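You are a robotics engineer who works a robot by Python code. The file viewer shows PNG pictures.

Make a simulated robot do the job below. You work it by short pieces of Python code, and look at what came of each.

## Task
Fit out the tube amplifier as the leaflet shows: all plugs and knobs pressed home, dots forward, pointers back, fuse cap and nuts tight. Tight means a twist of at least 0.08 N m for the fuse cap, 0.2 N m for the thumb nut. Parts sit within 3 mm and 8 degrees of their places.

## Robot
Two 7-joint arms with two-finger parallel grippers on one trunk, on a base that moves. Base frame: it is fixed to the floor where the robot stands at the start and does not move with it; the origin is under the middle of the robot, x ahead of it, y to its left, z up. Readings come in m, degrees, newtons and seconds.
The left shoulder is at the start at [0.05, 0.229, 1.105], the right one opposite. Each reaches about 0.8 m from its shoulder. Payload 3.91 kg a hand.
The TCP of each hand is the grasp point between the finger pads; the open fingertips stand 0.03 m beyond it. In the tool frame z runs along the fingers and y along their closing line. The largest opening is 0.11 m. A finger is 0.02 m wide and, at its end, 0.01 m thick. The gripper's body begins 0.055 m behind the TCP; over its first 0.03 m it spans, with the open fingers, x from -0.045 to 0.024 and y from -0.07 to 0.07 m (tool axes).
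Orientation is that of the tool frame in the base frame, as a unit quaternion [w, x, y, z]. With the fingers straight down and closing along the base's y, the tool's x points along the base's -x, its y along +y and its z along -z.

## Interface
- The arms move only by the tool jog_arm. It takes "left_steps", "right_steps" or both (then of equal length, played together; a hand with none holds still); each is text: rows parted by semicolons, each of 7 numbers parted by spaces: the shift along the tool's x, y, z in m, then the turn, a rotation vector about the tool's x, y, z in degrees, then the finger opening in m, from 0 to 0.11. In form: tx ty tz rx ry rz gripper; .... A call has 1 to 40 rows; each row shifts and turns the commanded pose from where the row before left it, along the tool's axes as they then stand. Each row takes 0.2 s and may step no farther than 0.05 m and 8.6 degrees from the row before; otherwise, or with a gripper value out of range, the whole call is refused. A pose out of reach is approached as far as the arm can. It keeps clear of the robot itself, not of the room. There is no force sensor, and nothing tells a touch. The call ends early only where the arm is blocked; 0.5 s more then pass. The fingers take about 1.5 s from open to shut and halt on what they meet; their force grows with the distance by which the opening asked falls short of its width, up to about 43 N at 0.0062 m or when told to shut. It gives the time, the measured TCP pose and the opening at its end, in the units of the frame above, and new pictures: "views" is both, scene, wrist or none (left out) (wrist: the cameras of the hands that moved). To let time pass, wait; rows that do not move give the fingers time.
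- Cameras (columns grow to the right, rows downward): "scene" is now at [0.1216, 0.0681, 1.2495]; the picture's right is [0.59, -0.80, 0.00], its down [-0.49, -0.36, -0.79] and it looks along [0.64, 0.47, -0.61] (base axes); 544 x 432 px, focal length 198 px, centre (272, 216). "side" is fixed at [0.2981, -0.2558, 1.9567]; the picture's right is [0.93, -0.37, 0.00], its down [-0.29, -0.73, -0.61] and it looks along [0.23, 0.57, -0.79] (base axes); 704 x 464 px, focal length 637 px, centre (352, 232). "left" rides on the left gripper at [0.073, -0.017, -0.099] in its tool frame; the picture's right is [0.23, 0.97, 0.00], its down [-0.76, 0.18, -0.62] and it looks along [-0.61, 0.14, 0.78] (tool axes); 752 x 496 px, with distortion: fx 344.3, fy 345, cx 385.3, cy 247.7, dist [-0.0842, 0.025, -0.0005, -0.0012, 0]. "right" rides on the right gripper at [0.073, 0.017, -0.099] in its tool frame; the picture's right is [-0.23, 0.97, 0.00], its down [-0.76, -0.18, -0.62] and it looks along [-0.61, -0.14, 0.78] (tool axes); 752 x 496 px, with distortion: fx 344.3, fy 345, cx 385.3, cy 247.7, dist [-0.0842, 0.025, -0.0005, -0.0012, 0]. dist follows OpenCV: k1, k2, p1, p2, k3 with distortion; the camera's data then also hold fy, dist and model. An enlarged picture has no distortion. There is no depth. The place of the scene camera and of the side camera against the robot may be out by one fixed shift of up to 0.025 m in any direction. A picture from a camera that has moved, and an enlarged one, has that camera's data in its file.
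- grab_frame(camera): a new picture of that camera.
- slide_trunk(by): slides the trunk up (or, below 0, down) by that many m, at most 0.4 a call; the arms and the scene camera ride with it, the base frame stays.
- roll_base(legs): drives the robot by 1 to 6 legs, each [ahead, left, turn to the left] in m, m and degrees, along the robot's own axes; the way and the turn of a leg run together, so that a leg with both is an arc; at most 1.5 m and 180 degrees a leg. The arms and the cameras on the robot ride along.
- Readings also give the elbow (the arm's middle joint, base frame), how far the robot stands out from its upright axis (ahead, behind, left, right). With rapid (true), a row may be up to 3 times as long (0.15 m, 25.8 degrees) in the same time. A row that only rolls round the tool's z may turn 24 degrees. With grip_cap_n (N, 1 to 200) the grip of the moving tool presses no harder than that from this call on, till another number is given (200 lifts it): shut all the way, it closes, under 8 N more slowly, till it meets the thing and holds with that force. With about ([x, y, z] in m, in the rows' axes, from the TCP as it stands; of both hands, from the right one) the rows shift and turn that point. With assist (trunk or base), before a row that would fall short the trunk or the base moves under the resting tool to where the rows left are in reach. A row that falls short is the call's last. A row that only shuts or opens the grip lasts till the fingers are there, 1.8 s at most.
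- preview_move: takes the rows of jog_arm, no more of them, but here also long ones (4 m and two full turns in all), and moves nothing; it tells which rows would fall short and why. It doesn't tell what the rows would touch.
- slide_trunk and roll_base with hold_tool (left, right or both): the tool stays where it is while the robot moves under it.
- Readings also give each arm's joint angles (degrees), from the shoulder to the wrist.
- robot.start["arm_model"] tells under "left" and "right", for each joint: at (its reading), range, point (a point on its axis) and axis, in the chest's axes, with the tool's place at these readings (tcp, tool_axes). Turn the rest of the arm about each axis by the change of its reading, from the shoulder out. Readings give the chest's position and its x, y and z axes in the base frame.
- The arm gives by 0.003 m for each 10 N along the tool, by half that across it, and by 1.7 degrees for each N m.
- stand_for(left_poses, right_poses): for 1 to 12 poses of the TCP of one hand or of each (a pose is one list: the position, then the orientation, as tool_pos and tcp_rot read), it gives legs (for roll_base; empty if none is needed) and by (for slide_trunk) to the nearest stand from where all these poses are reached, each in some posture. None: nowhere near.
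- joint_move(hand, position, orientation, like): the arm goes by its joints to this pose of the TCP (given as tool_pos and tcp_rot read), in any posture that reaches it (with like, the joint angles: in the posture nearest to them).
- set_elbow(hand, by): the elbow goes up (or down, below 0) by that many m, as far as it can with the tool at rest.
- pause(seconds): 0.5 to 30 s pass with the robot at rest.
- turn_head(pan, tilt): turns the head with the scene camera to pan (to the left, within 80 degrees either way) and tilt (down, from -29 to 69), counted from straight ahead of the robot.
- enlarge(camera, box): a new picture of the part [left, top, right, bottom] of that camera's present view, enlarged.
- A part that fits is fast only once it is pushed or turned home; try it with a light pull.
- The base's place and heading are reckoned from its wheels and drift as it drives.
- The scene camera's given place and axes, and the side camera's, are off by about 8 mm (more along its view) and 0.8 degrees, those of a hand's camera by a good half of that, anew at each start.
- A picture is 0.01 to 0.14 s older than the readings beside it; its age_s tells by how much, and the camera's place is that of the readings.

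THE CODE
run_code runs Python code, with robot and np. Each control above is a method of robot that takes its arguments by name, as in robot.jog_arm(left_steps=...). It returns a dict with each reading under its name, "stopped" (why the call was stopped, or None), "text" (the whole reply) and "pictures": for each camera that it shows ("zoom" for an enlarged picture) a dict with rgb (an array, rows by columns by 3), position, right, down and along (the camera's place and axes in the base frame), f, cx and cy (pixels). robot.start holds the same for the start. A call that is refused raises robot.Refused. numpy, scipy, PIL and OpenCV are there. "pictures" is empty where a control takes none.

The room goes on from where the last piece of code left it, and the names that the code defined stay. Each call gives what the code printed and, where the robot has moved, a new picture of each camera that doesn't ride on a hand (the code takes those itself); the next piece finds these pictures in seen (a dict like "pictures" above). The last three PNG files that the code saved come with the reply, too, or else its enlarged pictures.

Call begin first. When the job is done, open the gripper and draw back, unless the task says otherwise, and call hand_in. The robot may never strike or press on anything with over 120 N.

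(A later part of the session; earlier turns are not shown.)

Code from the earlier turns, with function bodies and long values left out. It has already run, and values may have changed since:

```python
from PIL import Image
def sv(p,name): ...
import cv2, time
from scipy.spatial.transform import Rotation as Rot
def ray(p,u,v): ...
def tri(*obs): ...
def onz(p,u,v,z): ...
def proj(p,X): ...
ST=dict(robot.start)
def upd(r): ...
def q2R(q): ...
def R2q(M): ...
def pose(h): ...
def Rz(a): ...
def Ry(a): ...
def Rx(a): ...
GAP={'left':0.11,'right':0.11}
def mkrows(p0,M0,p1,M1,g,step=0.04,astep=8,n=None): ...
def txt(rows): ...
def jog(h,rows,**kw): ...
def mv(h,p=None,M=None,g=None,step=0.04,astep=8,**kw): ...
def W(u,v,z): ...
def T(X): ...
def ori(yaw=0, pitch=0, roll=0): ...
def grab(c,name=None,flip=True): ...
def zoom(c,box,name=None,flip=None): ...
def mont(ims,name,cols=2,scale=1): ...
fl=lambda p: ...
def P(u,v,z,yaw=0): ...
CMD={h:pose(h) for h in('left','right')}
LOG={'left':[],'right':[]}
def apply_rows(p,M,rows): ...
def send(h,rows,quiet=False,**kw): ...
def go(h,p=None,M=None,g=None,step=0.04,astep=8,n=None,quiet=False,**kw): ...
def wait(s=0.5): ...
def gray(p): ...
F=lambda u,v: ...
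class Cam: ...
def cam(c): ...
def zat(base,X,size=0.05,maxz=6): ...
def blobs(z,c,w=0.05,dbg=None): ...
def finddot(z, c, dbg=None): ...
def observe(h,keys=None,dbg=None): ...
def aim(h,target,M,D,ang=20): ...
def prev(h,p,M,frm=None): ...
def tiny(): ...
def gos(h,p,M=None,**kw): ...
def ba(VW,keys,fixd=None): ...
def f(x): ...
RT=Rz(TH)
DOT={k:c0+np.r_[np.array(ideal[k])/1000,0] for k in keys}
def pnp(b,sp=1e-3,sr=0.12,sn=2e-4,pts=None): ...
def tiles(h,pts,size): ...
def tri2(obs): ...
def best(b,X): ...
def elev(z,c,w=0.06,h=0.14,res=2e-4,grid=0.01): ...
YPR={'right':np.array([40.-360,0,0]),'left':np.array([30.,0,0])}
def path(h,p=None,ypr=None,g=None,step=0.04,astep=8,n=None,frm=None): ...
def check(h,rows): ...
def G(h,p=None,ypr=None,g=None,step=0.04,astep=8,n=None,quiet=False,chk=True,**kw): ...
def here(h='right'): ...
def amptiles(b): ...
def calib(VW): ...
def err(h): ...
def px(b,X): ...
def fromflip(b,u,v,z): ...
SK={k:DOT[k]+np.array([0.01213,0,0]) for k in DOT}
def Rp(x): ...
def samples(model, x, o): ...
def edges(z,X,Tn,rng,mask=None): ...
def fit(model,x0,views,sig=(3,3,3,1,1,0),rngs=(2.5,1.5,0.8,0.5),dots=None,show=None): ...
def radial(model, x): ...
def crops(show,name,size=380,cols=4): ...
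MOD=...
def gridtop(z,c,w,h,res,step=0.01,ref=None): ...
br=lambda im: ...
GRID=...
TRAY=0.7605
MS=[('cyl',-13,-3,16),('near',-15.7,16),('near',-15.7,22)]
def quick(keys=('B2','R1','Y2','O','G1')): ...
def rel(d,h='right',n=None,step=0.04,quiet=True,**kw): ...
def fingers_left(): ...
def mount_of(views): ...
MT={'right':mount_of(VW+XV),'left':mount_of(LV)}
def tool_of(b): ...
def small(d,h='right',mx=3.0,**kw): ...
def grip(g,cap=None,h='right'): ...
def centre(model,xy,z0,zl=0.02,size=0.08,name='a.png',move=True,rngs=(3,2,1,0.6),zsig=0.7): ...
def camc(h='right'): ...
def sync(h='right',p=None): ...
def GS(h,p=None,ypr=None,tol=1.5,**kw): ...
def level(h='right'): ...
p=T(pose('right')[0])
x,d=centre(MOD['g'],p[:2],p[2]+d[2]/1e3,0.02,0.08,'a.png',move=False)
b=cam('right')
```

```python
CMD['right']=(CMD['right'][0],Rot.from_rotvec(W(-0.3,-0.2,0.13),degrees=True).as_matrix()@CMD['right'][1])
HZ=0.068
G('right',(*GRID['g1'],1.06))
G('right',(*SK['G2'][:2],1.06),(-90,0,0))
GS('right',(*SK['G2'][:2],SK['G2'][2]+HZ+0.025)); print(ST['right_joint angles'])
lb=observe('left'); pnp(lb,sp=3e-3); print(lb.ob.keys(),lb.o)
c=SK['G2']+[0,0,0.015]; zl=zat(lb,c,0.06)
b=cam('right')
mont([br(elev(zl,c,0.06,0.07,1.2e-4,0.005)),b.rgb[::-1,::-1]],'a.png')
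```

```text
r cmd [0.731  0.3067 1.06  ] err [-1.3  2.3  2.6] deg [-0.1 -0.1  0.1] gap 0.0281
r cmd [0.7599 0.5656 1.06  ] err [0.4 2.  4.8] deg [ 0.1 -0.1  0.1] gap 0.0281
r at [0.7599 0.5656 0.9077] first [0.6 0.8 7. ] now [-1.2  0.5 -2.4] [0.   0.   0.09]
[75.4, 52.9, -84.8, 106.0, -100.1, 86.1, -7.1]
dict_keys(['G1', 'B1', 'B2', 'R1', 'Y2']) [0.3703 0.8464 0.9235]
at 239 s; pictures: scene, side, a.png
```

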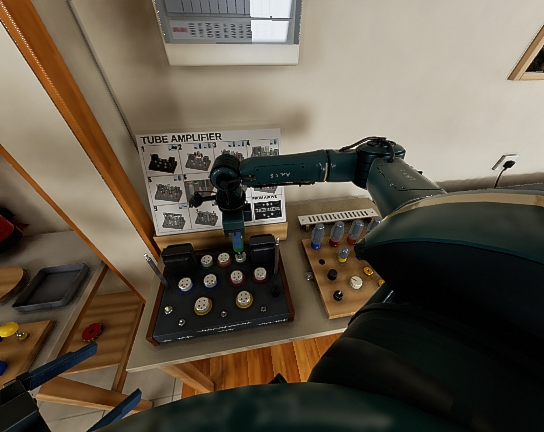

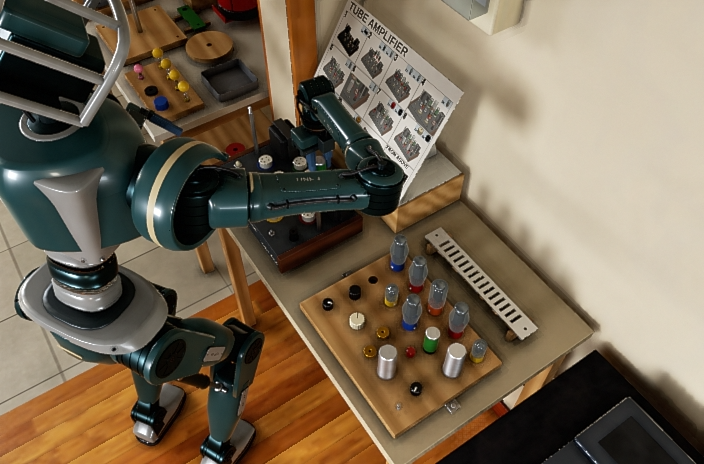

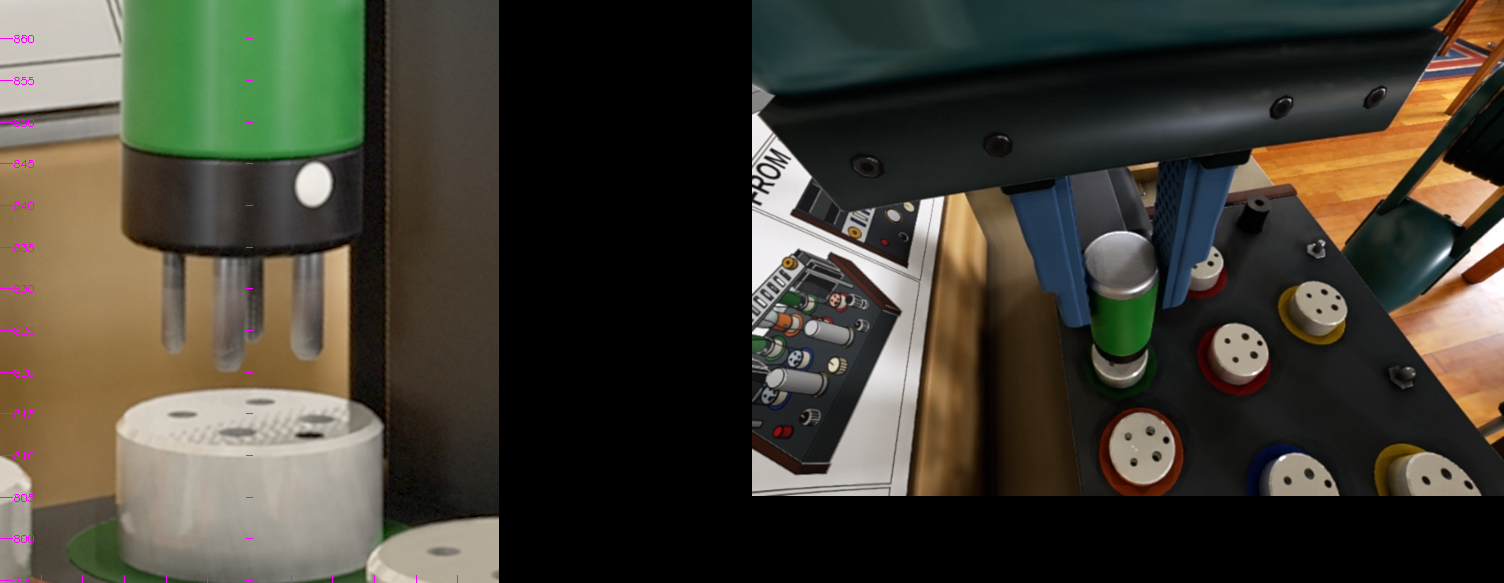

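```python
_samples=samples
def samples(model,x,o):
    R=Rp(x); ol=R.T@(o-x[:3]); P=[];Tn=[];ID=[]
    for i,m in enumerate(model):
        if m[0]=='pin':
            _,px_,py_,z0,z1,r=m; c=np.array([px_,py_])/1e3; az=np.arctan2(ol[1]-c[1],ol[0]-c[0])
            for s in(1,-1):
                a=az+s*np.pi/2
                for z in np.linspace(z0,z1,6): P.append([c[0]+r/1e3*np.cos(a),c[1]+r/1e3*np.sin(a),z/1e3]);Tn.append([0,0,1]);ID.append(i)
        else:
            p,t,_=_samples([m],x,o); P+=list(p);Tn+=list(t);ID+=[i]*len(p)
    return np.array(P),np.array(Tn),np.array(ID)
PINS=[('pin',-5.7,5.8,-12,-7,2.0),('pin',-5.7,-5.8,-12,-7,2.0),('pin',5.7,5.8,-12,-7,1.5),('pin',5.7,-5.8,-12,-7,1.5)]
def dotyaw(z,x,r,z0=1,z1=24,dbg=None):
    R=Rp(np.r_[x[:5],0]); ol=R.T@(z.o-x[:3]); az=np.degrees(np.arctan2(ol[1],ol[0]))
    A=np.radians(az+np.arange(-75,75.1,0.5)); Z=np.arange(z1,z0,-0.15)/1e3; rr=(r+0.4)/1e3
    P=np.stack(np.broadcast_arrays(rr*np.cos(A)[None],rr*np.sin(A)[None],Z[:,None]),-1)
    m=z.proj(P@R.T+x[:3]).astype(np.float32); im=cv2.remap(z.rgb,m[...,0],m[...,1],cv2.INTER_LINEAR); g=im.min(2).astype(np.float32)
    if dbg is not None: dbg.append(im)
    k=np.zeros((51,61),np.float32); yy,xx=np.mgrid[-25:26,-30:31]; rho=np.hypot(yy*0.15,xx*np.radians(0.5)*r); k[rho<2.2]=1/(rho<2.2).sum(); o=(rho>3)&(rho<3.8); k[o]=-1/o.sum()
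    s=cv2.filter2D(g,-1,k,borderType=cv2.BORDER_REPLICATE); j,i=np.unravel_index(np.argmax(s),s.shape)
    th=g[j,i]-s[j,i]*0.5; yy,xx=np.mgrid[:g.shape[0],:g.shape[1]]; mk=(g>th)&(np.hypot((yy-j)*0.15,(xx-i)*np.radians(0.5)*r)<3.6)
    a=az-75+0.5*xx[mk].mean(); return (a-180+180)%360-180, z1-0.15*yy[mk].mean(), float(s[j,i])
def anchor(z,model,c,show=None,sig=1.5,rngs=(2,1.2,0.7,0.5)):
    x,inl=fit(model,c,[z],sig=(sig,sig,sig,0,0,0),rngs=rngs,show=None); d=x[:3]-c
    v=np.asarray(c)-z.o; v/=np.linalg.norm(v); d=d-v*(d@v); z.o=z.o-d
    x,inl=fit(model,c,[z],sig=(.001,.001,.001,0,0,0),rngs=(0.5,),show=show)
    return (d*1e3).round(1),inl[0]
FREE=list(DOT)
LB={'b':lb}
def leftcam(keys=None,refresh=False):
    b=cam('left')
    if refresh or 'off' not in LB:
        b=observe('left',keys or FREE); pnp(b,sp=2e-3); LB['off']=True; LB['b']=b
    else: b.o,b.C=LB['b'].o.copy(),LB['b'].C.copy()
    return b
def hover(tgt,tmodel,pmodel,x0,r=None,pins=False,name='a.png',size=0.06,zc=0.01,rkeys=None,lmodel=None,tilt=1.0,rngs=(3,2,1.2,0.7,0.5),rmodel=None,tmodel_r=None):
    show=[]; l=leftcam(); zl=zat(l,tgt+[0,0,zc],size*1.2)
    b=camc(); zr=zat(b,tgt+[0,0,zc],size)
    al=anchor(zl,tmodel,tgt,show); ar=anchor(zr,tmodel_r or tmodel,tgt,show,rngs=(3,2,1,0.5)); b.o=zr.o
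    x,inl=fit(pmodel,x0,[zl,zr],sig=(4,4,4,tilt,tilt,0),rngs=rngs); msg=''
    if r:
        yw,dz,sc=dotyaw(zl,x,r); x[5]=yw; msg='dot yaw %.1f z %.1f score %d'%(yw,dz,sc)
        if pins:
            xp,ip=fit(PINS,x,[zl],sig=(0.001,0.001,0,0,0,4),rngs=(0.8,0.5),show=show); msg+=' pins yaw %.1f inl %.2f'%(xp[5],ip[0])
            if ip[0]>0.5: x[5]=xp[5]
    fit(pmodel,x,[zl,zr],sig=(.001,)*3+(0,0,0),rngs=(0.5,),show=show); crops(show,name,420)
    print('anchors',al,ar,'| part-target mm',((x[:3]-tgt)*1e3).round(2),'tilt',x[3:5].round(2),'inl',inl,msg)
    hover.tool=tool_of(b); hover.z=(zl,zr)
    return x
x=hover(SK['G2'],MS,MOD['g'],SK['G2']+[0,0,0.0225],r=14.5,pins=True,size=0.08,zc=0.02)
```

```text
anchors (array([-0. ,  0.1, -0.2]), 0.84) (array([ 0.2,  0.4, -0.2]), 1.0) | part-target mm [-0.8   1.23 22.4 ] tilt [ 0.   -0.29] inl [0.42, 0.98] dot yaw -2.8 z 8.1 score 168 pins yaw -3.4 inl 0.35
at 239 s; pictures: a.png
```

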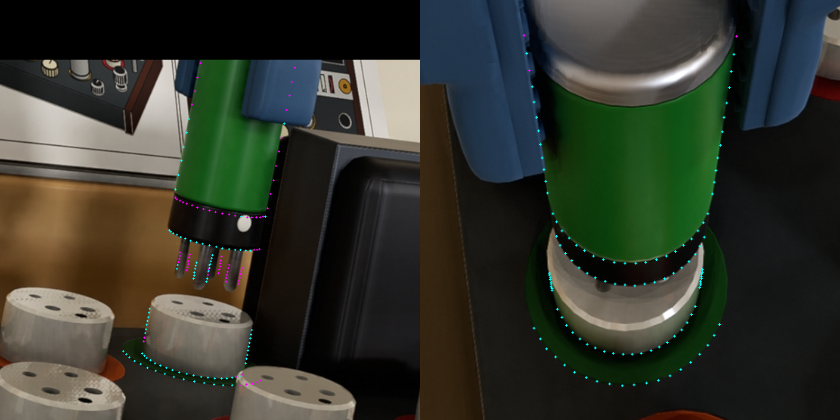

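```python
MOD['g']=[('cyl',13,32,14.45),('cyl',34,60,14.45),('near',11.7,14.45)]
x=hover(SK['G2'],MS,MOD['g'],SK['G2']+[-0.0005,0.0015,0.021],r=14.5,pins=True,size=0.08,zc=0.02)
```

```text
anchors (array([-0. ,  0.1, -0.2]), 0.84) (array([ 0.2,  0.4, -0.2]), 1.0) | part-target mm [-0.78  1.66 22.26] tilt [ 0.23 -0.23] inl [0.69, 0.99] dot yaw -1.2 z 8.2 score 173 pins yaw 1.1 inl 0.77
at 239 s; pictures: a.png
```

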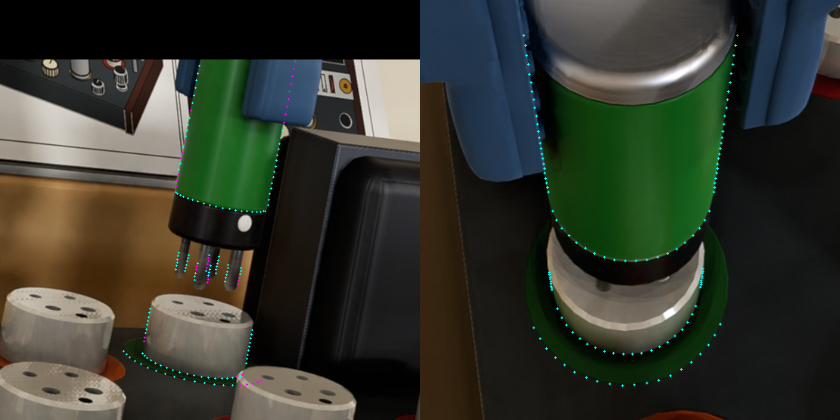

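```python
tg=SK['G2']; d=(tg+[0,0,0.0172]-x[:3])*1e3; small(d); wait(.5)
x=hover(tg,MS,MOD['g'],tg+[0,0,0.0172],r=14.5,pins=True,size=0.08,zc=0.02)
d=(tg+[0,0,0.0165]-x[:3])*1e3; small(d); wait(.5)
x=hover(tg,MS,MOD['g'],tg+[0,0,0.0165],r=14.5,pins=True,size=0.08,zc=0.02)
mont([br(elev(hover.z[0],tg+[0,0,0.008],0.04,0.035,0.8e-4,0.005))],'b.png',1)
```

```text
anchors (array([-0. ,  0.1, -0.2]), 0.84) (array([-0.2,  0.2, -0.1]), 1.0) | part-target mm [ 0.62  0.2  16.32] tilt [ 0.04 -0.08] inl [0.75, 0.99] dot yaw -1.6 z 8.2 score 155 pins yaw -1.8 inl 0.33
anchors (array([ 0. ,  0.1, -0.2]), 0.84) (array([ 0.3,  0.1, -0.1]), 1.0) | part-target mm [-0.46  0.39 16.15] tilt [-0.04 -0.08] inl [0.78, 0.88] dot yaw -1.7 z 8.2 score 165 pins yaw -2.4 inl 0.29
at 241 s; pictures: scene, side, a.png, b.png
```

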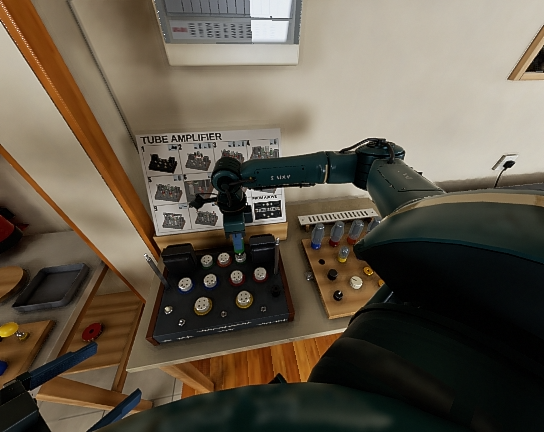

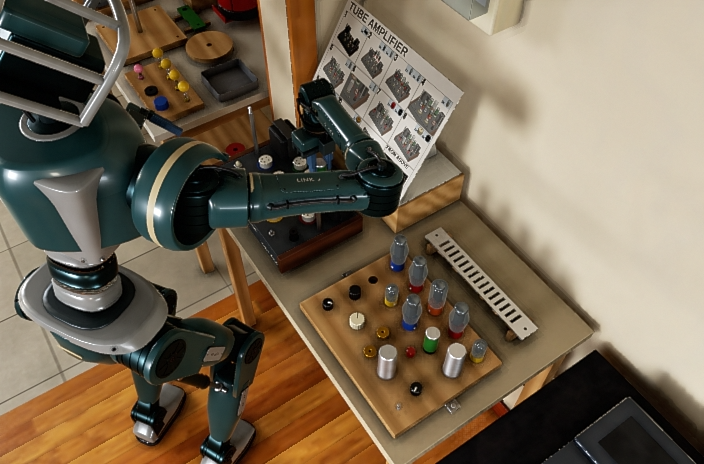

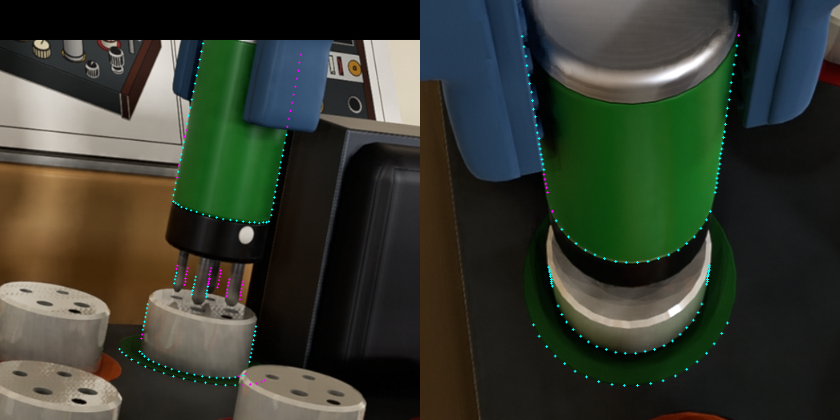

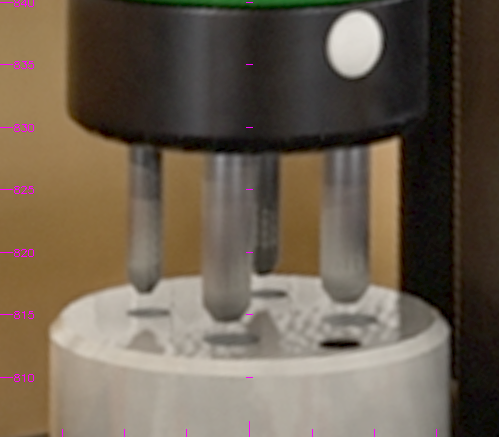

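```python
small([0.4,-0.45,-0.6])
z_cmd0=here()[2]; z_p0=x[2]-0.0006
for i in range(4):
    small([0,0,-2]); wait(.5)
    x=hover(tg,MS,MOD['g'],np.r_[tg[:2],max(tg[2],x[2]-0.002)],r=14.5,size=0.08,zc=0.02)
    lag=(x[2]-z_p0-(here()[2]-z_cmd0))*1e3; print('lag',round(lag,2),'tool-part',((hover.tool[0]-x[:3])*1e3).round(1))
    if lag>2.5: break
mont([br(elev(hover.z[0],tg+[0,0,0.008],0.04,0.035,0.8e-4,0.005))],'b.png',1)
```

```text
anchors (array([ 0. ,  0.1, -0.2]), 0.84) (array([ 0.3, -0.4,  0.1]), 1.0) | part-target mm [-0.27 -0.12 12.46] tilt [-0.23 -0.11] inl [0.81, 0.99] dot yaw -1.6 z 8.3 score 165
lag -1.09 tool-part [ 0.  -0.6 68.6]
anchors (array([ 0. ,  0.1, -0.2]), 0.83) (array([ 0.2,  0.2, -0.1]), 0.98) | part-target mm [-0.17 -0.15 11.27] tilt [-0.14 -0.17] inl [0.75, 0.94] dot yaw -1.4 z 8.2 score 164
lag -0.28 tool-part [-0.1 -0.9 68. ]
anchors (array([ 0.1,  0.2, -0.3]), 0.81) (array([ 0.3,  0.3, -0.2]), 1.0) | part-target mm [-0.2  -0.14 10.18] tilt [-0.12 -0.16] inl [0.75, 0.99] dot yaw -1.4 z 8.3 score 169
lag 0.62 tool-part [-0.  -0.9 68.4]
anchors (array([ 0. ,  0.2, -0.3]), 0.84) (array([ 0.6,  0.1, -0.1]), 1.0) | part-target mm [-0.18 -0.15  7.64] tilt [-0.09 -0.13] inl [0.74, 0.97] dot yaw -1.4 z 8.3 score 160
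lag 0.09 tool-part [-0.  -0.9 68.3]
at 246 s; pictures: scene, side, a.png, b.png
```

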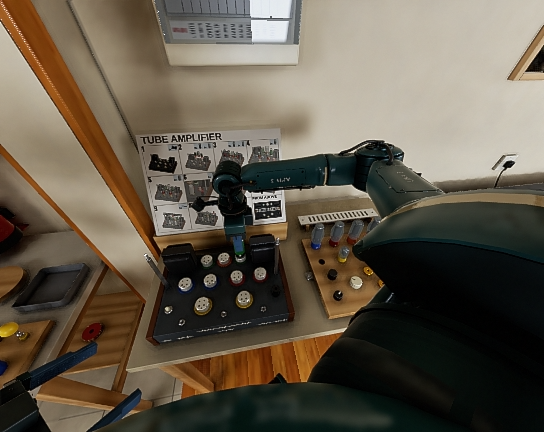

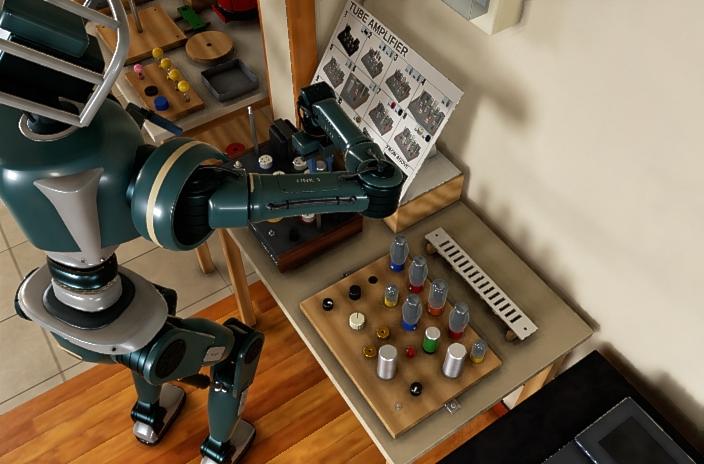

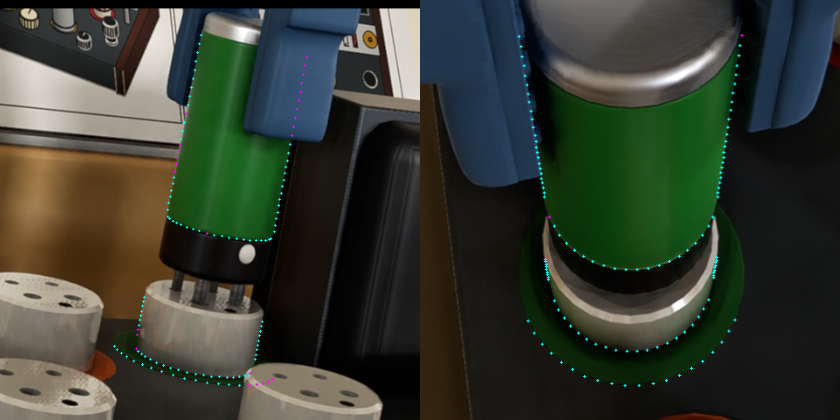

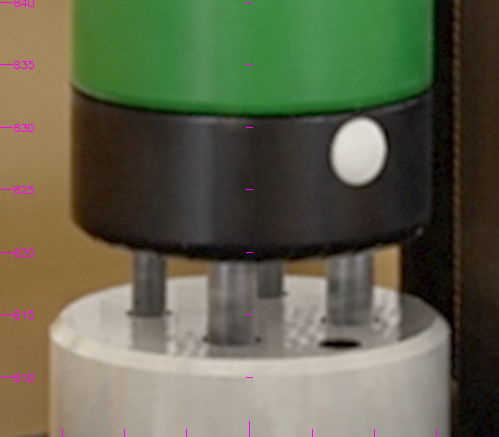

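```python
for i in range(8):
    small([0,0,-2]); wait(.5)
    x=hover(tg,MS,MOD['g'],np.r_[tg[:2],max(tg[2],x[2]-0.001)],r=14.5,size=0.08,zc=0.02)
    lag=(x[2]-z_p0-(here()[2]-z_cmd0))*1e3; print('lag',round(lag,2),'tool-part',((hover.tool[0]-x[:3])*1e3).round(1))
    if lag>5: break
mont([br(elev(hover.z[0],tg+[0,0,0.008],0.04,0.035,0.8e-4,0.005))],'b.png',1)
```

```text
anchors (array([ 0.1,  0.3, -0.3]), 0.84) (array([ 0.1,  0.2, -0.1]), 1.0) | part-target mm [-0.23 -0.12  6.92] tilt [-0.1  -0.08] inl [0.75, 0.96] dot yaw -1.4 z 8.3 score 159
lag 1.37 tool-part [ 0.1 -0.8 68.6]
anchors (array([ 0.1,  0.3, -0.4]), 0.83) (array([ 0.1,  0.1, -0. ]), 1.0) | part-target mm [-0.26 -0.11  6.01] tilt [-0.16 -0.31] inl [0.75, 0.97] dot yaw -1.4 z 8.3 score 156
lag 2.46 tool-part [-0.2 -0.7 68.5]
anchors (array([ 0.2,  0.4, -0.5]), 0.84) (array([ 0.3, -0.1,  0. ]), 1.0) | part-target mm [-0.3  -0.09  5.38] tilt [-0.2  -0.35] inl [0.78, 0.96] dot yaw -1.4 z 8.3 score 159
lag 3.83 tool-part [-0.3 -0.6 68.6]
anchors (array([ 0.2,  0.5, -0.6]), 0.83) (array([ 0.1,  0.1, -0.1]), 1.0) | part-target mm [-0.23 -0.04  4.76] tilt [-0.29 -0.02] inl [0.69, 0.88] dot yaw -1.2 z 8.3 score 148
lag 5.21 tool-part [ 0.1 -0.4 69.2]
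at 250 s; pictures: scene, side, a.png, b.png
```

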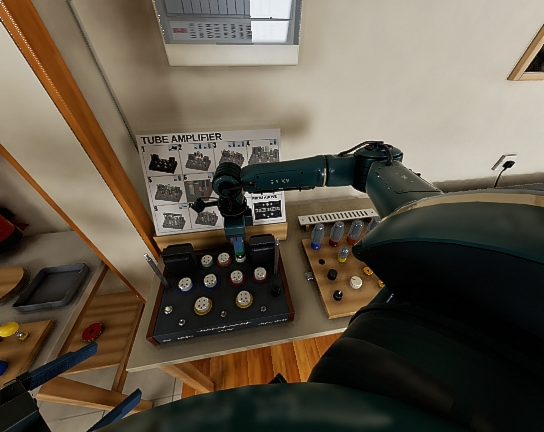

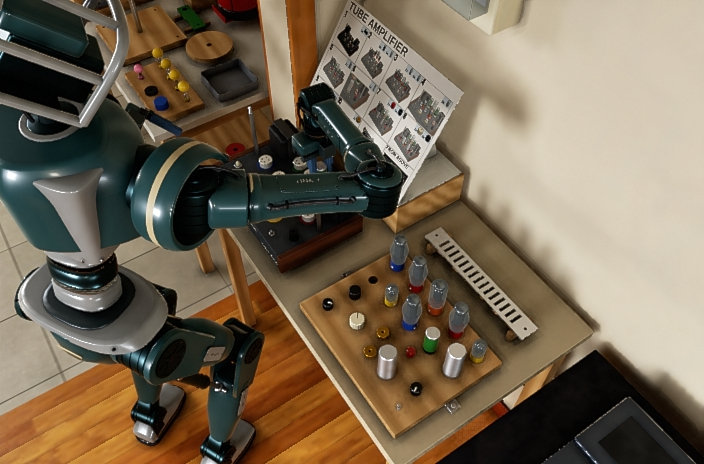

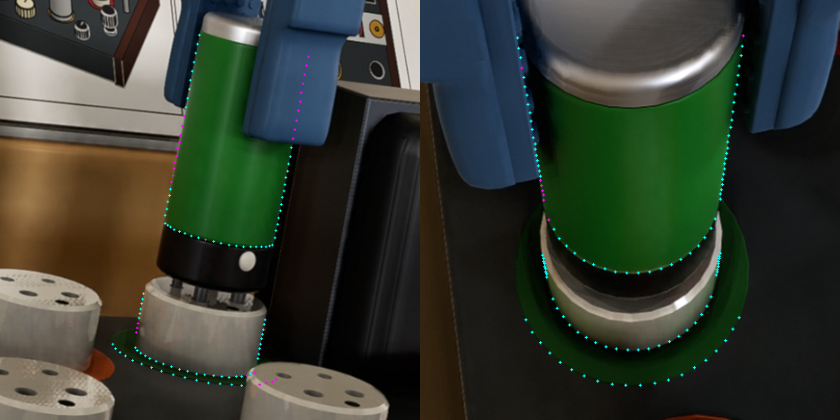

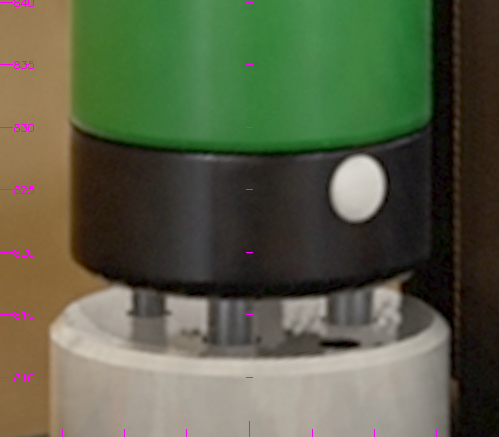

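```python
for i in range(6):
    small([0,0,-2]); wait(.5)
    x=hover(tg,MS,MOD['g'],np.r_[tg[:2],max(tg[2],x[2]-0.0015)],r=14.5,size=0.08,zc=0.02)
    lag=(x[2]-z_p0-(here()[2]-z_cmd0))*1e3; print('lag',round(lag,2),'tool-part',((hover.tool[0]-x[:3])*1e3).round(1))
    if lag>10 or x[2]-tg[2]<0.0004: break
mont([br(elev(hover.z[0],tg+[0,0,0.008],0.04,0.035,0.8e-4,0.005))],'b.png',1)
```

```text
anchors (array([ 0.1,  0.4, -0.6]), 0.84) (array([ 0.1, -0.1,  0. ]), 1.0) | part-target mm [-0.16 -0.11  2.19] tilt [-0.18  0.08] inl [0.75, 0.96] dot yaw -1.3 z 8.3 score 146
lag 4.64 tool-part [ 0.2 -0.7 68.6]
anchors (array([ 0.1,  0.4, -0.6]), 0.83) (array([-0.2, -0.2,  0.1]), 1.0) | part-target mm [-0.16 -0.19  0.13] tilt [-0.27 -0.25] inl [0.63, 0.93] dot yaw -1.5 z 8.8 score 152
lag 4.58 tool-part [-0.2 -0.6 68.9]
at 252 s; pictures: scene, side, a.png, b.png
```

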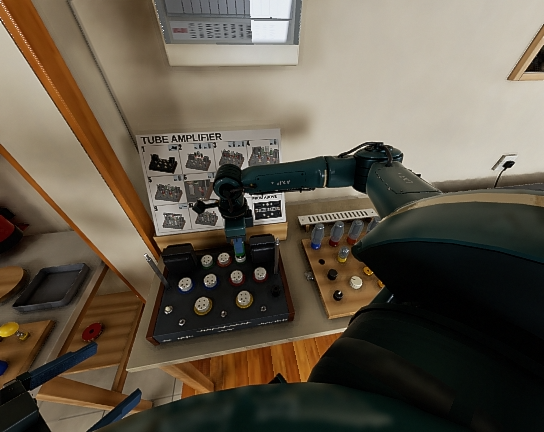

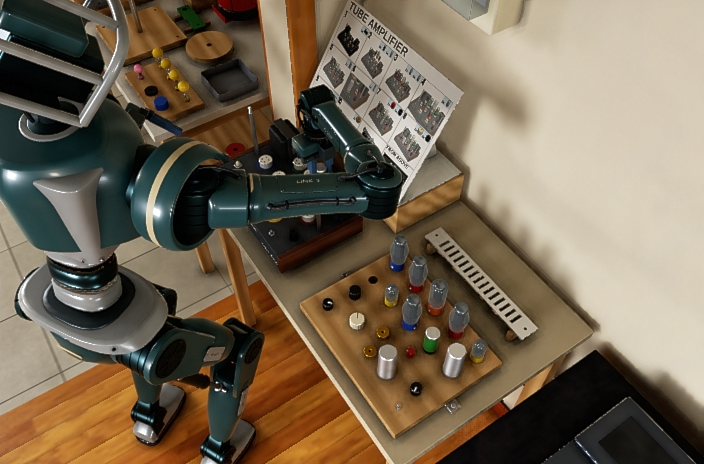

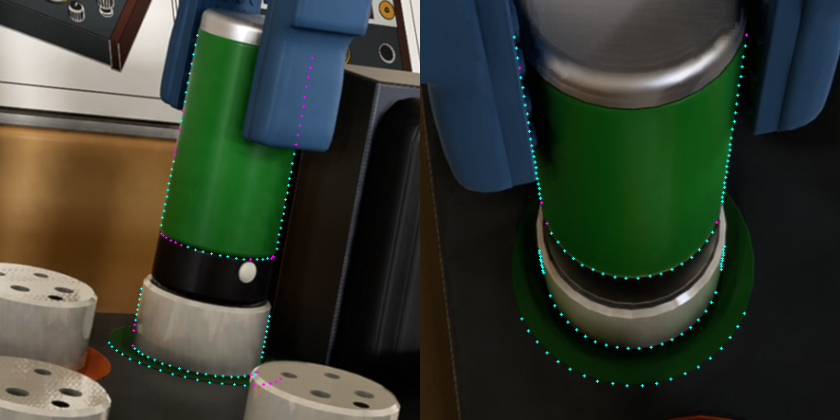

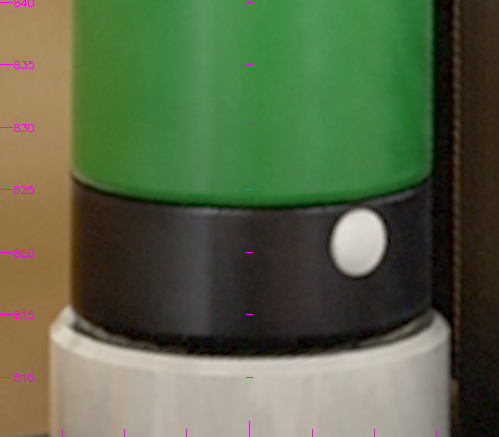

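```python
def meas(pm=MOD['g'],r=14.5):
    global x,lag
    wait(.5); x=hover(tg,MS,pm,np.r_[tg[:2],tg[2]+0.0002],r=r,size=0.08,zc=0.02,rngs=(1.5,0.7,0.5)); lag=(x[2]-z_p0-(here()[2]-z_cmd0))*1e3; print('lag',round(lag,2))
small([0,0,-3]); meas()
small([0,0,lag+1.5]); meas()
small([0,0,-2]); grip(0.040); meas()
mont([br(elev(hover.z[0],tg+[0,0,0.008],0.04,0.035,0.8e-4,0.005))],'b.png',1)
```

```text
anchors (array([ 0.4,  0.8, -0.7]), 0.83) (array([-0.5, -0.3,  0.2]), 1.0) | part-target mm [-0.11 -0.05  0.53] tilt [-0.35  0.13] inl [0.72, 0.94] dot yaw -1.1 z 8.3 score 150
lag 7.97
anchors (array([-0.2, -0.1, -0.5]), 0.81) (array([-0.3, -0.3,  0.1]), 1.0) | part-target mm [-0.11 -0.17  0.11] tilt [-0.34  0.03] inl [0.63, 0.93] dot yaw -1.3 z 8.8 score 146
lag -1.92
gap 0.04
anchors (array([-0. ,  0.1, -0.3]), 0.84) (array([ 0.8,  0.3, -0.2]), 1.0) | part-target mm [-0.08 -0.06  0.53] tilt [-0.29  0.17] inl [0.66, 0.96] dot yaw -0.7 z 8.3 score 141
lag 0.51
at 257 s; pictures: scene, side, a.png, b.png
```

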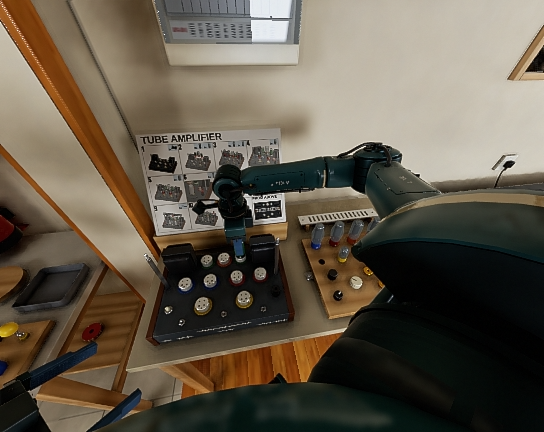

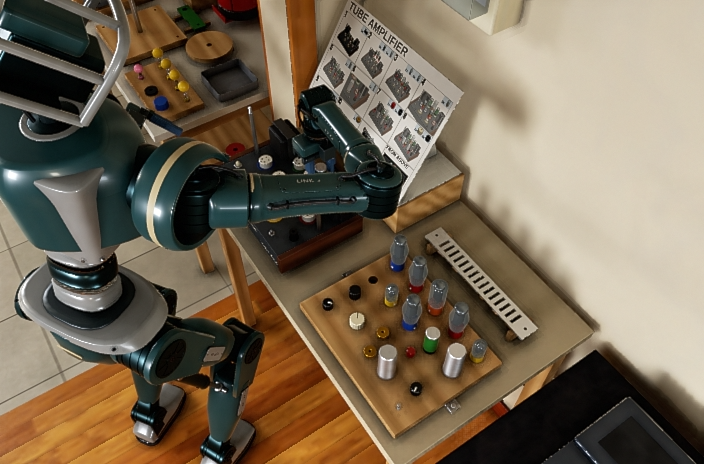

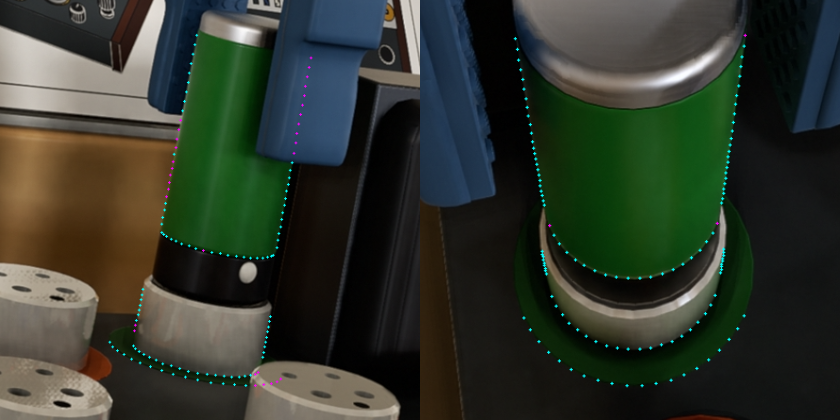

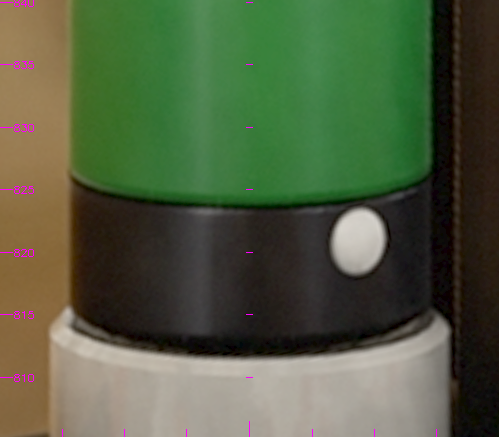

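```python
FREE.remove('G2')
ZT=1.07
def leave(up=40,z=ZT):
    small((0,0,up)); p=here(); G('right',(p[0],p[1],z),quiet=True)
def pick(xy,model,yaw,hz,top,gap,cap=25,z0=None,zl=0.02,size=0.08,lift=18,name='p.png'):
    z0=TRAY if z0 is None else z0
    G('right',(*xy,here()[2]),(yaw,0,0),g=gap,quiet=True)
    zh=z0+top+0.03+0.014
    GS('right',(*xy,zh)); print(ST['right_joint angles'])
    x,d=centre(model,xy,z0,zl,size,name,rngs=(4,2.5,1.2,0.6))
    p=T(pose('right')[0]); dz=(z0+hz-p[2])*1e3
    small((0,0,dz/2)); wait(.5); x,d=centre(model,xy,z0,zl,size,name)
    p=T(pose('right')[0]); small((0,0,(z0+hz-p[2])*1e3)); wait(.5)
    x,d=centre(model,xy,z0,zl,size,name); wait(.5)
    grip(0.0,cap)
    x,d=centre(model,xy,z0,zl,size,name,move=False); h=T(pose('right')[0])[2]-z0
    small((0,0,lift)); p=T(pose('right')[0]); x,d2=centre(model,p[:2],p[2]+d[2]/1e3,zl,size,name,move=False)
    p=here(); G('right',(p[0],p[1],ZT),quiet=True); print('gap',ST['right_finger_gap'])
    return (h-d[2]/1e3)/2
def carry(tg,yaw,hz,above):
    G('right',(*tg[:2],ZT),(yaw,0,0),quiet=True); wait(.5); sync()
    GS('right',(*tg[:2],tg[2]+hz+above+0.012)); print(ST['right_joint angles'])
    p=T(pose('right')[0]); small((np.r_[tg[:2],tg[2]+hz+above]-p)*1e3); wait(.5)
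leave(40)
HZ=pick(GRID['g2'],MOD['g'],-25,0.066,0.066,0.042); print(HZ)
```

```text
r at [0.731  0.1025 0.8705] first [-3.7  0.6 -3.3] now [ 1.2 -0.5 -1.5] [0.22 0.29 0.07]
[78.8, 115.8, -103.1, 97.5, -87.7, 66.6, -144.4]
part [0.7309 0.1019 0.7614] inl [0.88] from tool [  -1.59   -0.02 -107.57] tool xy [ 0.77 -0.8 ]
part [0.7307 0.1026 0.7613] inl [0.9] from tool [ -2.65  -0.57 -86.19] tool xy [ 1.76 -1.77]
part [0.7299 0.1025 0.7614] inl [0.87] from tool [  0.72   0.98 -63.76] tool xy [-0.55  1.14]
gap 0.0281
part [0.7302 0.102  0.7602] inl [0.9] from tool [  1.68  -0.91 -64.94] tool xy [-2.31 -0.13]
part [0.7315 0.1027 0.768 ] inl [0.81] from tool [  1.8   -0.89 -76.18] tool xy [-2.4  -0.16]
gap 0.0281
0.06467243106854464
at 290 s; pictures: scene, side, p.png
```

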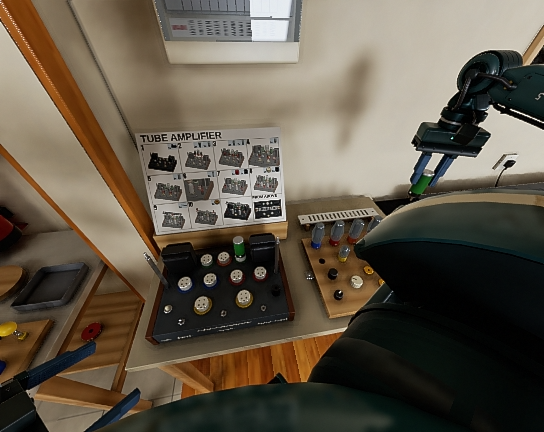

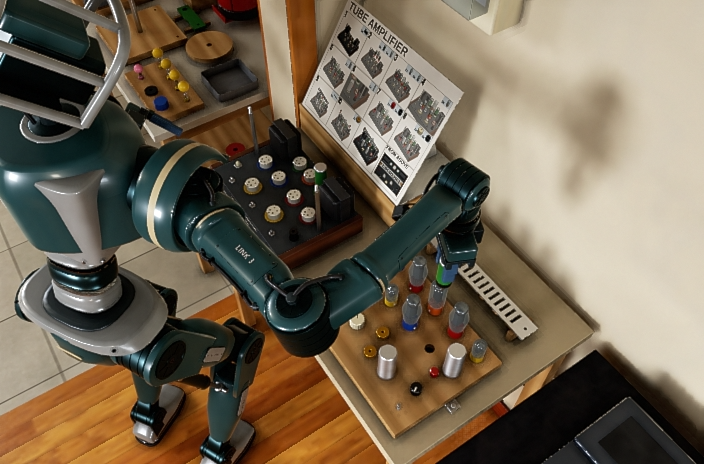

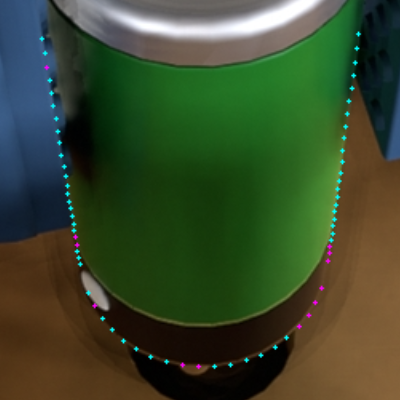

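```python
s=cam('side'); z=zat(s,(0.68,0.09,0.77),0.16)
b=camc(); z2=zat(b,(0.68,0.09,0.77),0.14)
mont([z.rgb,b.rgb[::-1,::-1],z2.rgb[::-1,::-1]],'a.png',2)
print(err('right'),ST['right_elbow'],[(l[0].round(3),l[1].round(1)) for l in LOG['right'][-32:]])
```

```text
(array([3.8, 1.6, 0.7]), array([0.14, 0.43, 0.19])) [0.4152, 0.1594, 1.2091] [(array([0.761, 0.563, 0.924]), array([-0.6,  1.6, -6.4])), (array([0.761, 0.563, 0.927]), array([-2.2,  1.1, -4.8])), (array([0.761, 0.563, 1.07 ]), array([-1.9,  1.5, -2.7])), (array([0.731, 0.102, 1.07 ]), array([-2.9,  1. , -3.9])), (array([0.731, 0.102, 0.87 ]), array([-2.2,  0.8, -4.7])), (array([0.731, 0.102, 0.87 ]), array([ 1.4, -0.6, -1.4])), (array([0.729, 0.102, 0.87 ]), array([3.3, 1.6, 0.7])), (array([0.729, 0.102, 0.868]), array([ 1.6, -0.6, -0.7])), (array([0.729, 0.102, 0.865]), array([ 2.6,  0.2, -1.1])), (array([0.729, 0.102, 0.862]), array([ 3.2,  0.1, -0.3])), (array([0.729, 0.102, 0.859]), array([2.5, 1.7, 0.6])), (array([0.729, 0.102, 0.857]), array([ 1.8,  2.8, -0.3])), (array([0.729, 0.102, 0.854]), array([ 1.8,  2.3, -0.9])), (array([0.729, 0.102, 0.851]), array([ 4.6,  1.1, -1.1])), (array([0.729, 0.102, 0.848]), array([3.3, 0.5, 0.4])), (array([0.727, 0.102, 0.848]), array([ 2.1, -0.3, -0.6])), (array([0.727, 0.102, 0.845]), array([ 2.6, -0.4, -0.3])), (array([0.727, 0.102, 0.842]), array([ 2.9, -0.6, -0.2])), (array([0.727, 0.102, 0.839]), array([ 2.1,  0.9, -0.9])), (array([0.727, 0.102, 0.836]), array([ 2.7,  1.4, -1.7])), (array([0.727, 0.102, 0.833]), array([ 2.7,  0.4, -2.8])), (array([0.727, 0.102, 0.83 ]), array([ 2.7, -0.3, -1.1])), (array([0.727, 0.102, 0.827]), array([ 2.4, -0.6, -1.9])), (array([0.727, 0.103, 0.827]), array([ 1.4,  0.4, -2.2])), (array([0.727, 0.103, 0.827]), array([ 1.4,  0.2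, -2.2])), (array([0.727, 0.103, 0.83 ]), array([ 2.4,  1.5, -0.8])), (array([0.727, 0.103, 0.833]), array([ 2.3, -0.2, -0.6])), (array([0.727, 0.103, 0.836]), array([ 2. ,  1.7, -2.1])), (array([0.727, 0.103, 0.839]), array([ 3. ,  1.4, -0.7])), (array([0.727, 0.103, 0.842]), array([ 2.6, -0.3, -0.7])), (array([0.727, 0.103, 0.845]), array([ 1.8,  1.7, -1.2])), (array([0.727, 0.103, 1.07 ]), array([3.8, 1.6, 0.7]))]
at 290 s; pictures: a.png
```

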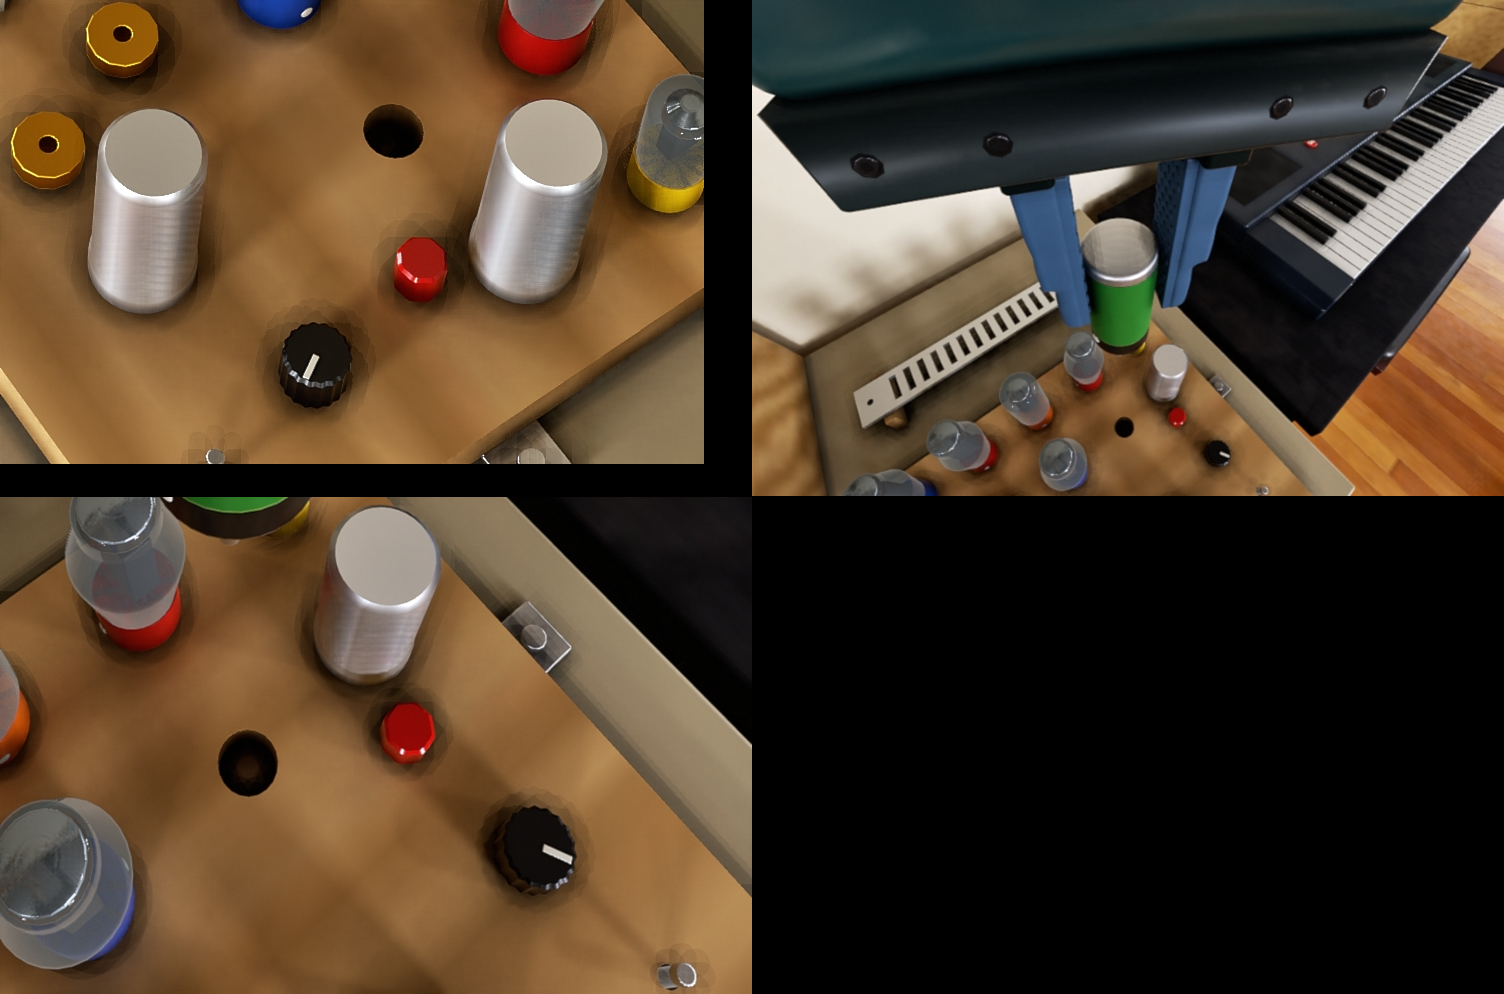

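```python
def turn(dyaw,h='right'):
    y=YPR[h].copy(); y[0]+=dyaw
    p0,M0=CMD[h]; M1=Rz(dyaw)@M0; send(h,mkrows(p0,M0,p0,M1,GAP[h],0.04,8),True); YPR[h]=y
def tiltfix(tu,tv,about,h='right'):
    # turn the hand about a table-frame point so that a tilt (tu,tv) is undone
    dR=Rot.from_rotvec(W(-tu,-tv,0),degrees=True).as_matrix(); p0,M0=CMD[h]; a=W(*about)+(p0-pose(h)[0])
    send(h,mkrows(p0,M0,a+dR@(p0-a),dR@M0,GAP[h],0.04,8),True)
def align(tg,pm,r,x0,zt=0.0168,tm=MS,tol=0.35,pins=False,yawtol=1.2,tilttol=0.6,**kw):
    x=hover(tg,tm,pm,x0,r=r,pins=pins,**kw)
    for it in range(6):
        d=(tg+[0,0,zt]-x[:3])*1e3; rot=False
        if abs(x[5])>yawtol and it<4: turn(-x[5]); rot=True
        if np.hypot(*x[3:5])>tilttol and it<4: tiltfix(x[3],x[4],x[:3]); rot=True
        if not rot and np.hypot(*d[:2])<tol and abs(d[2])<1.0: break
        if it==0 and d[2]<-2.5: d[2]+=2
        small(d); wait(.5); x=hover(tg,tm,pm,np.r_[x[:3]+d/1e3],r=r,pins=pins,**kw)
    return x
tg=SK['G1']; carry(tg,65,HZ,0.022)
p,M=T(pose('right')[0]),RT.T@pose('right')[1]
x=hover(tg,MS,MOD['g'],p+M@np.array([-0.0023,0,HZ]),r=14.5,pins=True,size=0.08,zc=0.02)
```

```text
r at [0.7599 0.6656 0.9134] first [-1.5 -3.1  1.8] now [-0.1  0.7 -1.2] [-0.    0.26  0.09]
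[79.6, 34.9, -86.3, 91.4, -98.4, 88.0, -158.8]
anchors (array([-0. ,  0.2, -0.4]), 0.9) (array([ 0.4, -0.7, -0.1]), 1.0) | part-target mm [ 0.86  3.19 21.45] tilt [0.4 0.1] inl [0.66, 0.85] dot yaw 0.9 z 8.3 score 165 pins yaw 1.3 inl 0.67
at 299 s; pictures: scene, side, a.png
```

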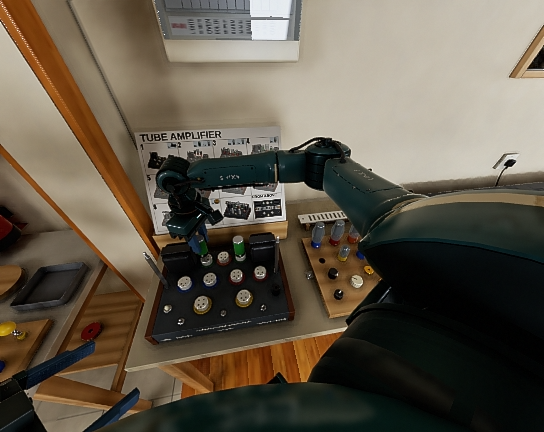

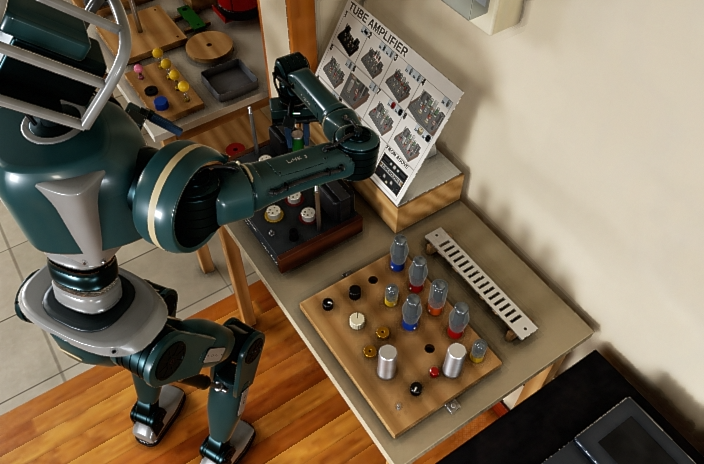

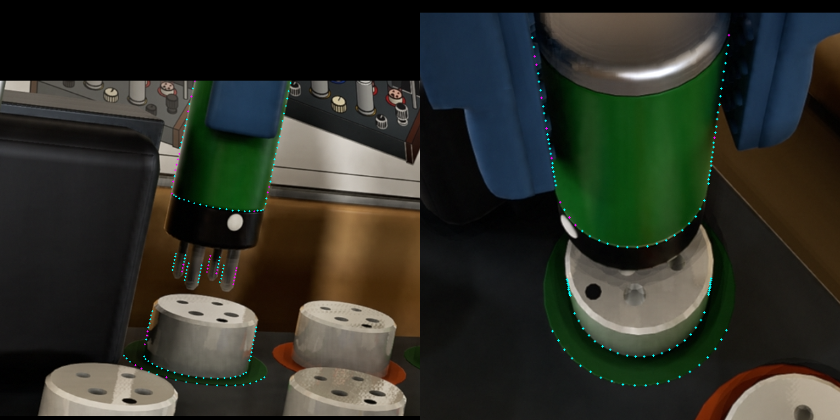

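```python
import io,contextlib
def quiet(f,*a,**k):
    s=io.StringIO()
    with contextlib.redirect_stdout(s): r=f(*a,**k)
    quiet.txt=s.getvalue(); return r
def press(tg,pm,r,x,tm=MS,entry=0.011,seat=0.0009,maxlag=9,extra=3,step=2,**kw):
    global z_cmd0,z_p0
    small([*((tg-x[:3])[:2]*1e3),0]); z_cmd0=here()[2]; z_p0=x[2]; log=[]
    for i in range(22):
        small([0,0,-step]); wait(.5)
        x=quiet(hover,tg,tm,pm,np.r_[tg[:2],max(tg[2],x[2]-step*0.0006)],r=None,rngs=(2,1.2,0.7,0.5),**kw)
        lag=(x[2]-z_p0-(here()[2]-z_cmd0))*1e3; h=x[2]-tg[2]; log.append('%.1f/%.1f'%(h*1e3,lag))
        if (h>entry and lag>2.2) or lag>maxlag: print(log,quiet.txt); raise RuntimeError('resists')
        if h<seat: break
    else: print(log); raise RuntimeError('not seated')
    small([0,0,-extra]); wait(.5); x=hover(tg,tm,pm,x[:3],r=r,rngs=(1.5,0.7,0.5),**kw)
    lag=(x[2]-z_p0-(here()[2]-z_cmd0))*1e3; print('height/lag',log,'final lag %.1f'%lag)
    small([0,0,lag+1.5]); wait(.5); x=hover(tg,tm,pm,x[:3],r=r,rngs=(1.5,0.7,0.5),**kw); small([0,0,-2])
    return x
KW=dict(size=0.08,zc=0.02)
x=align(tg,MOD['g'],14.5,x[:3],yawtol=1.5,**KW)
assert np.hypot(*(x[:2]-tg[:2]))<0.0006
x=press(tg,MOD['g'],14.5,x,**KW)
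mont([br(elev(hover.z[0],tg+[0,0,0.008],0.04,0.035,1e-4,0.005))],'b.png',1)
```

```text
anchors (array([-0. ,  0.2, -0.4]), 0.9) (array([ 0.4, -0.7, -0.1]), 1.0) | part-target mm [ 0.87  3.19 21.43] tilt [0.4 0.1] inl [0.66, 0.84] dot yaw 1.0 z 8.3 score 170
anchors (array([-0. ,  0.2, -0.4]), 0.9) (array([1. , 0. , 0.2]), 1.0) | part-target mm [ 0.14 -0.22 18.84] tilt [0.42 0.14] inl [0.5, 0.87] dot yaw -0.0 z 8.3 score 163
anchors (array([-0. ,  0.2, -0.4]), 0.9) (array([0.1, 0. , 0. ]), 1.0) | part-target mm [ 0.16 -0.05 16.64] tilt [0.48 0.16] inl [0.51, 0.9] dot yaw 0.3 z 8.3 score 168
anchors (array([ 0.2,  1. , -1. ]), 0.88) (array([-0. , -0.4, -0.2]), 1.0) | part-target mm [0.12 0.09 0.59] tilt [-0.21 -0.11] inl [0.65, 0.87] dot yaw -0.0 z 8.4 score 147
height/lag ['15.5/0.9', '12.6/-0.0', '12.0/1.3', '10.8/2.1', '8.1/1.5', '7.2/2.5', '6.4/3.8', '6.2/5.6', '5.4/6.8', '4.9/8.3', '1.5/6.8', '0.6/8.0'] final lag 11.0
anchors (array([-0.2, -0.1, -0.6]), 0.9) (array([-0.3,  0.2, -0. ]), 1.0) | part-target mm [0.16 0.04 0.6 ] tilt [0.31 0.25] inl [0.66, 0.94] dot yaw 0.3 z 8.4 score 150
at 318 s; pictures: scene, side, a.png, b.png
```

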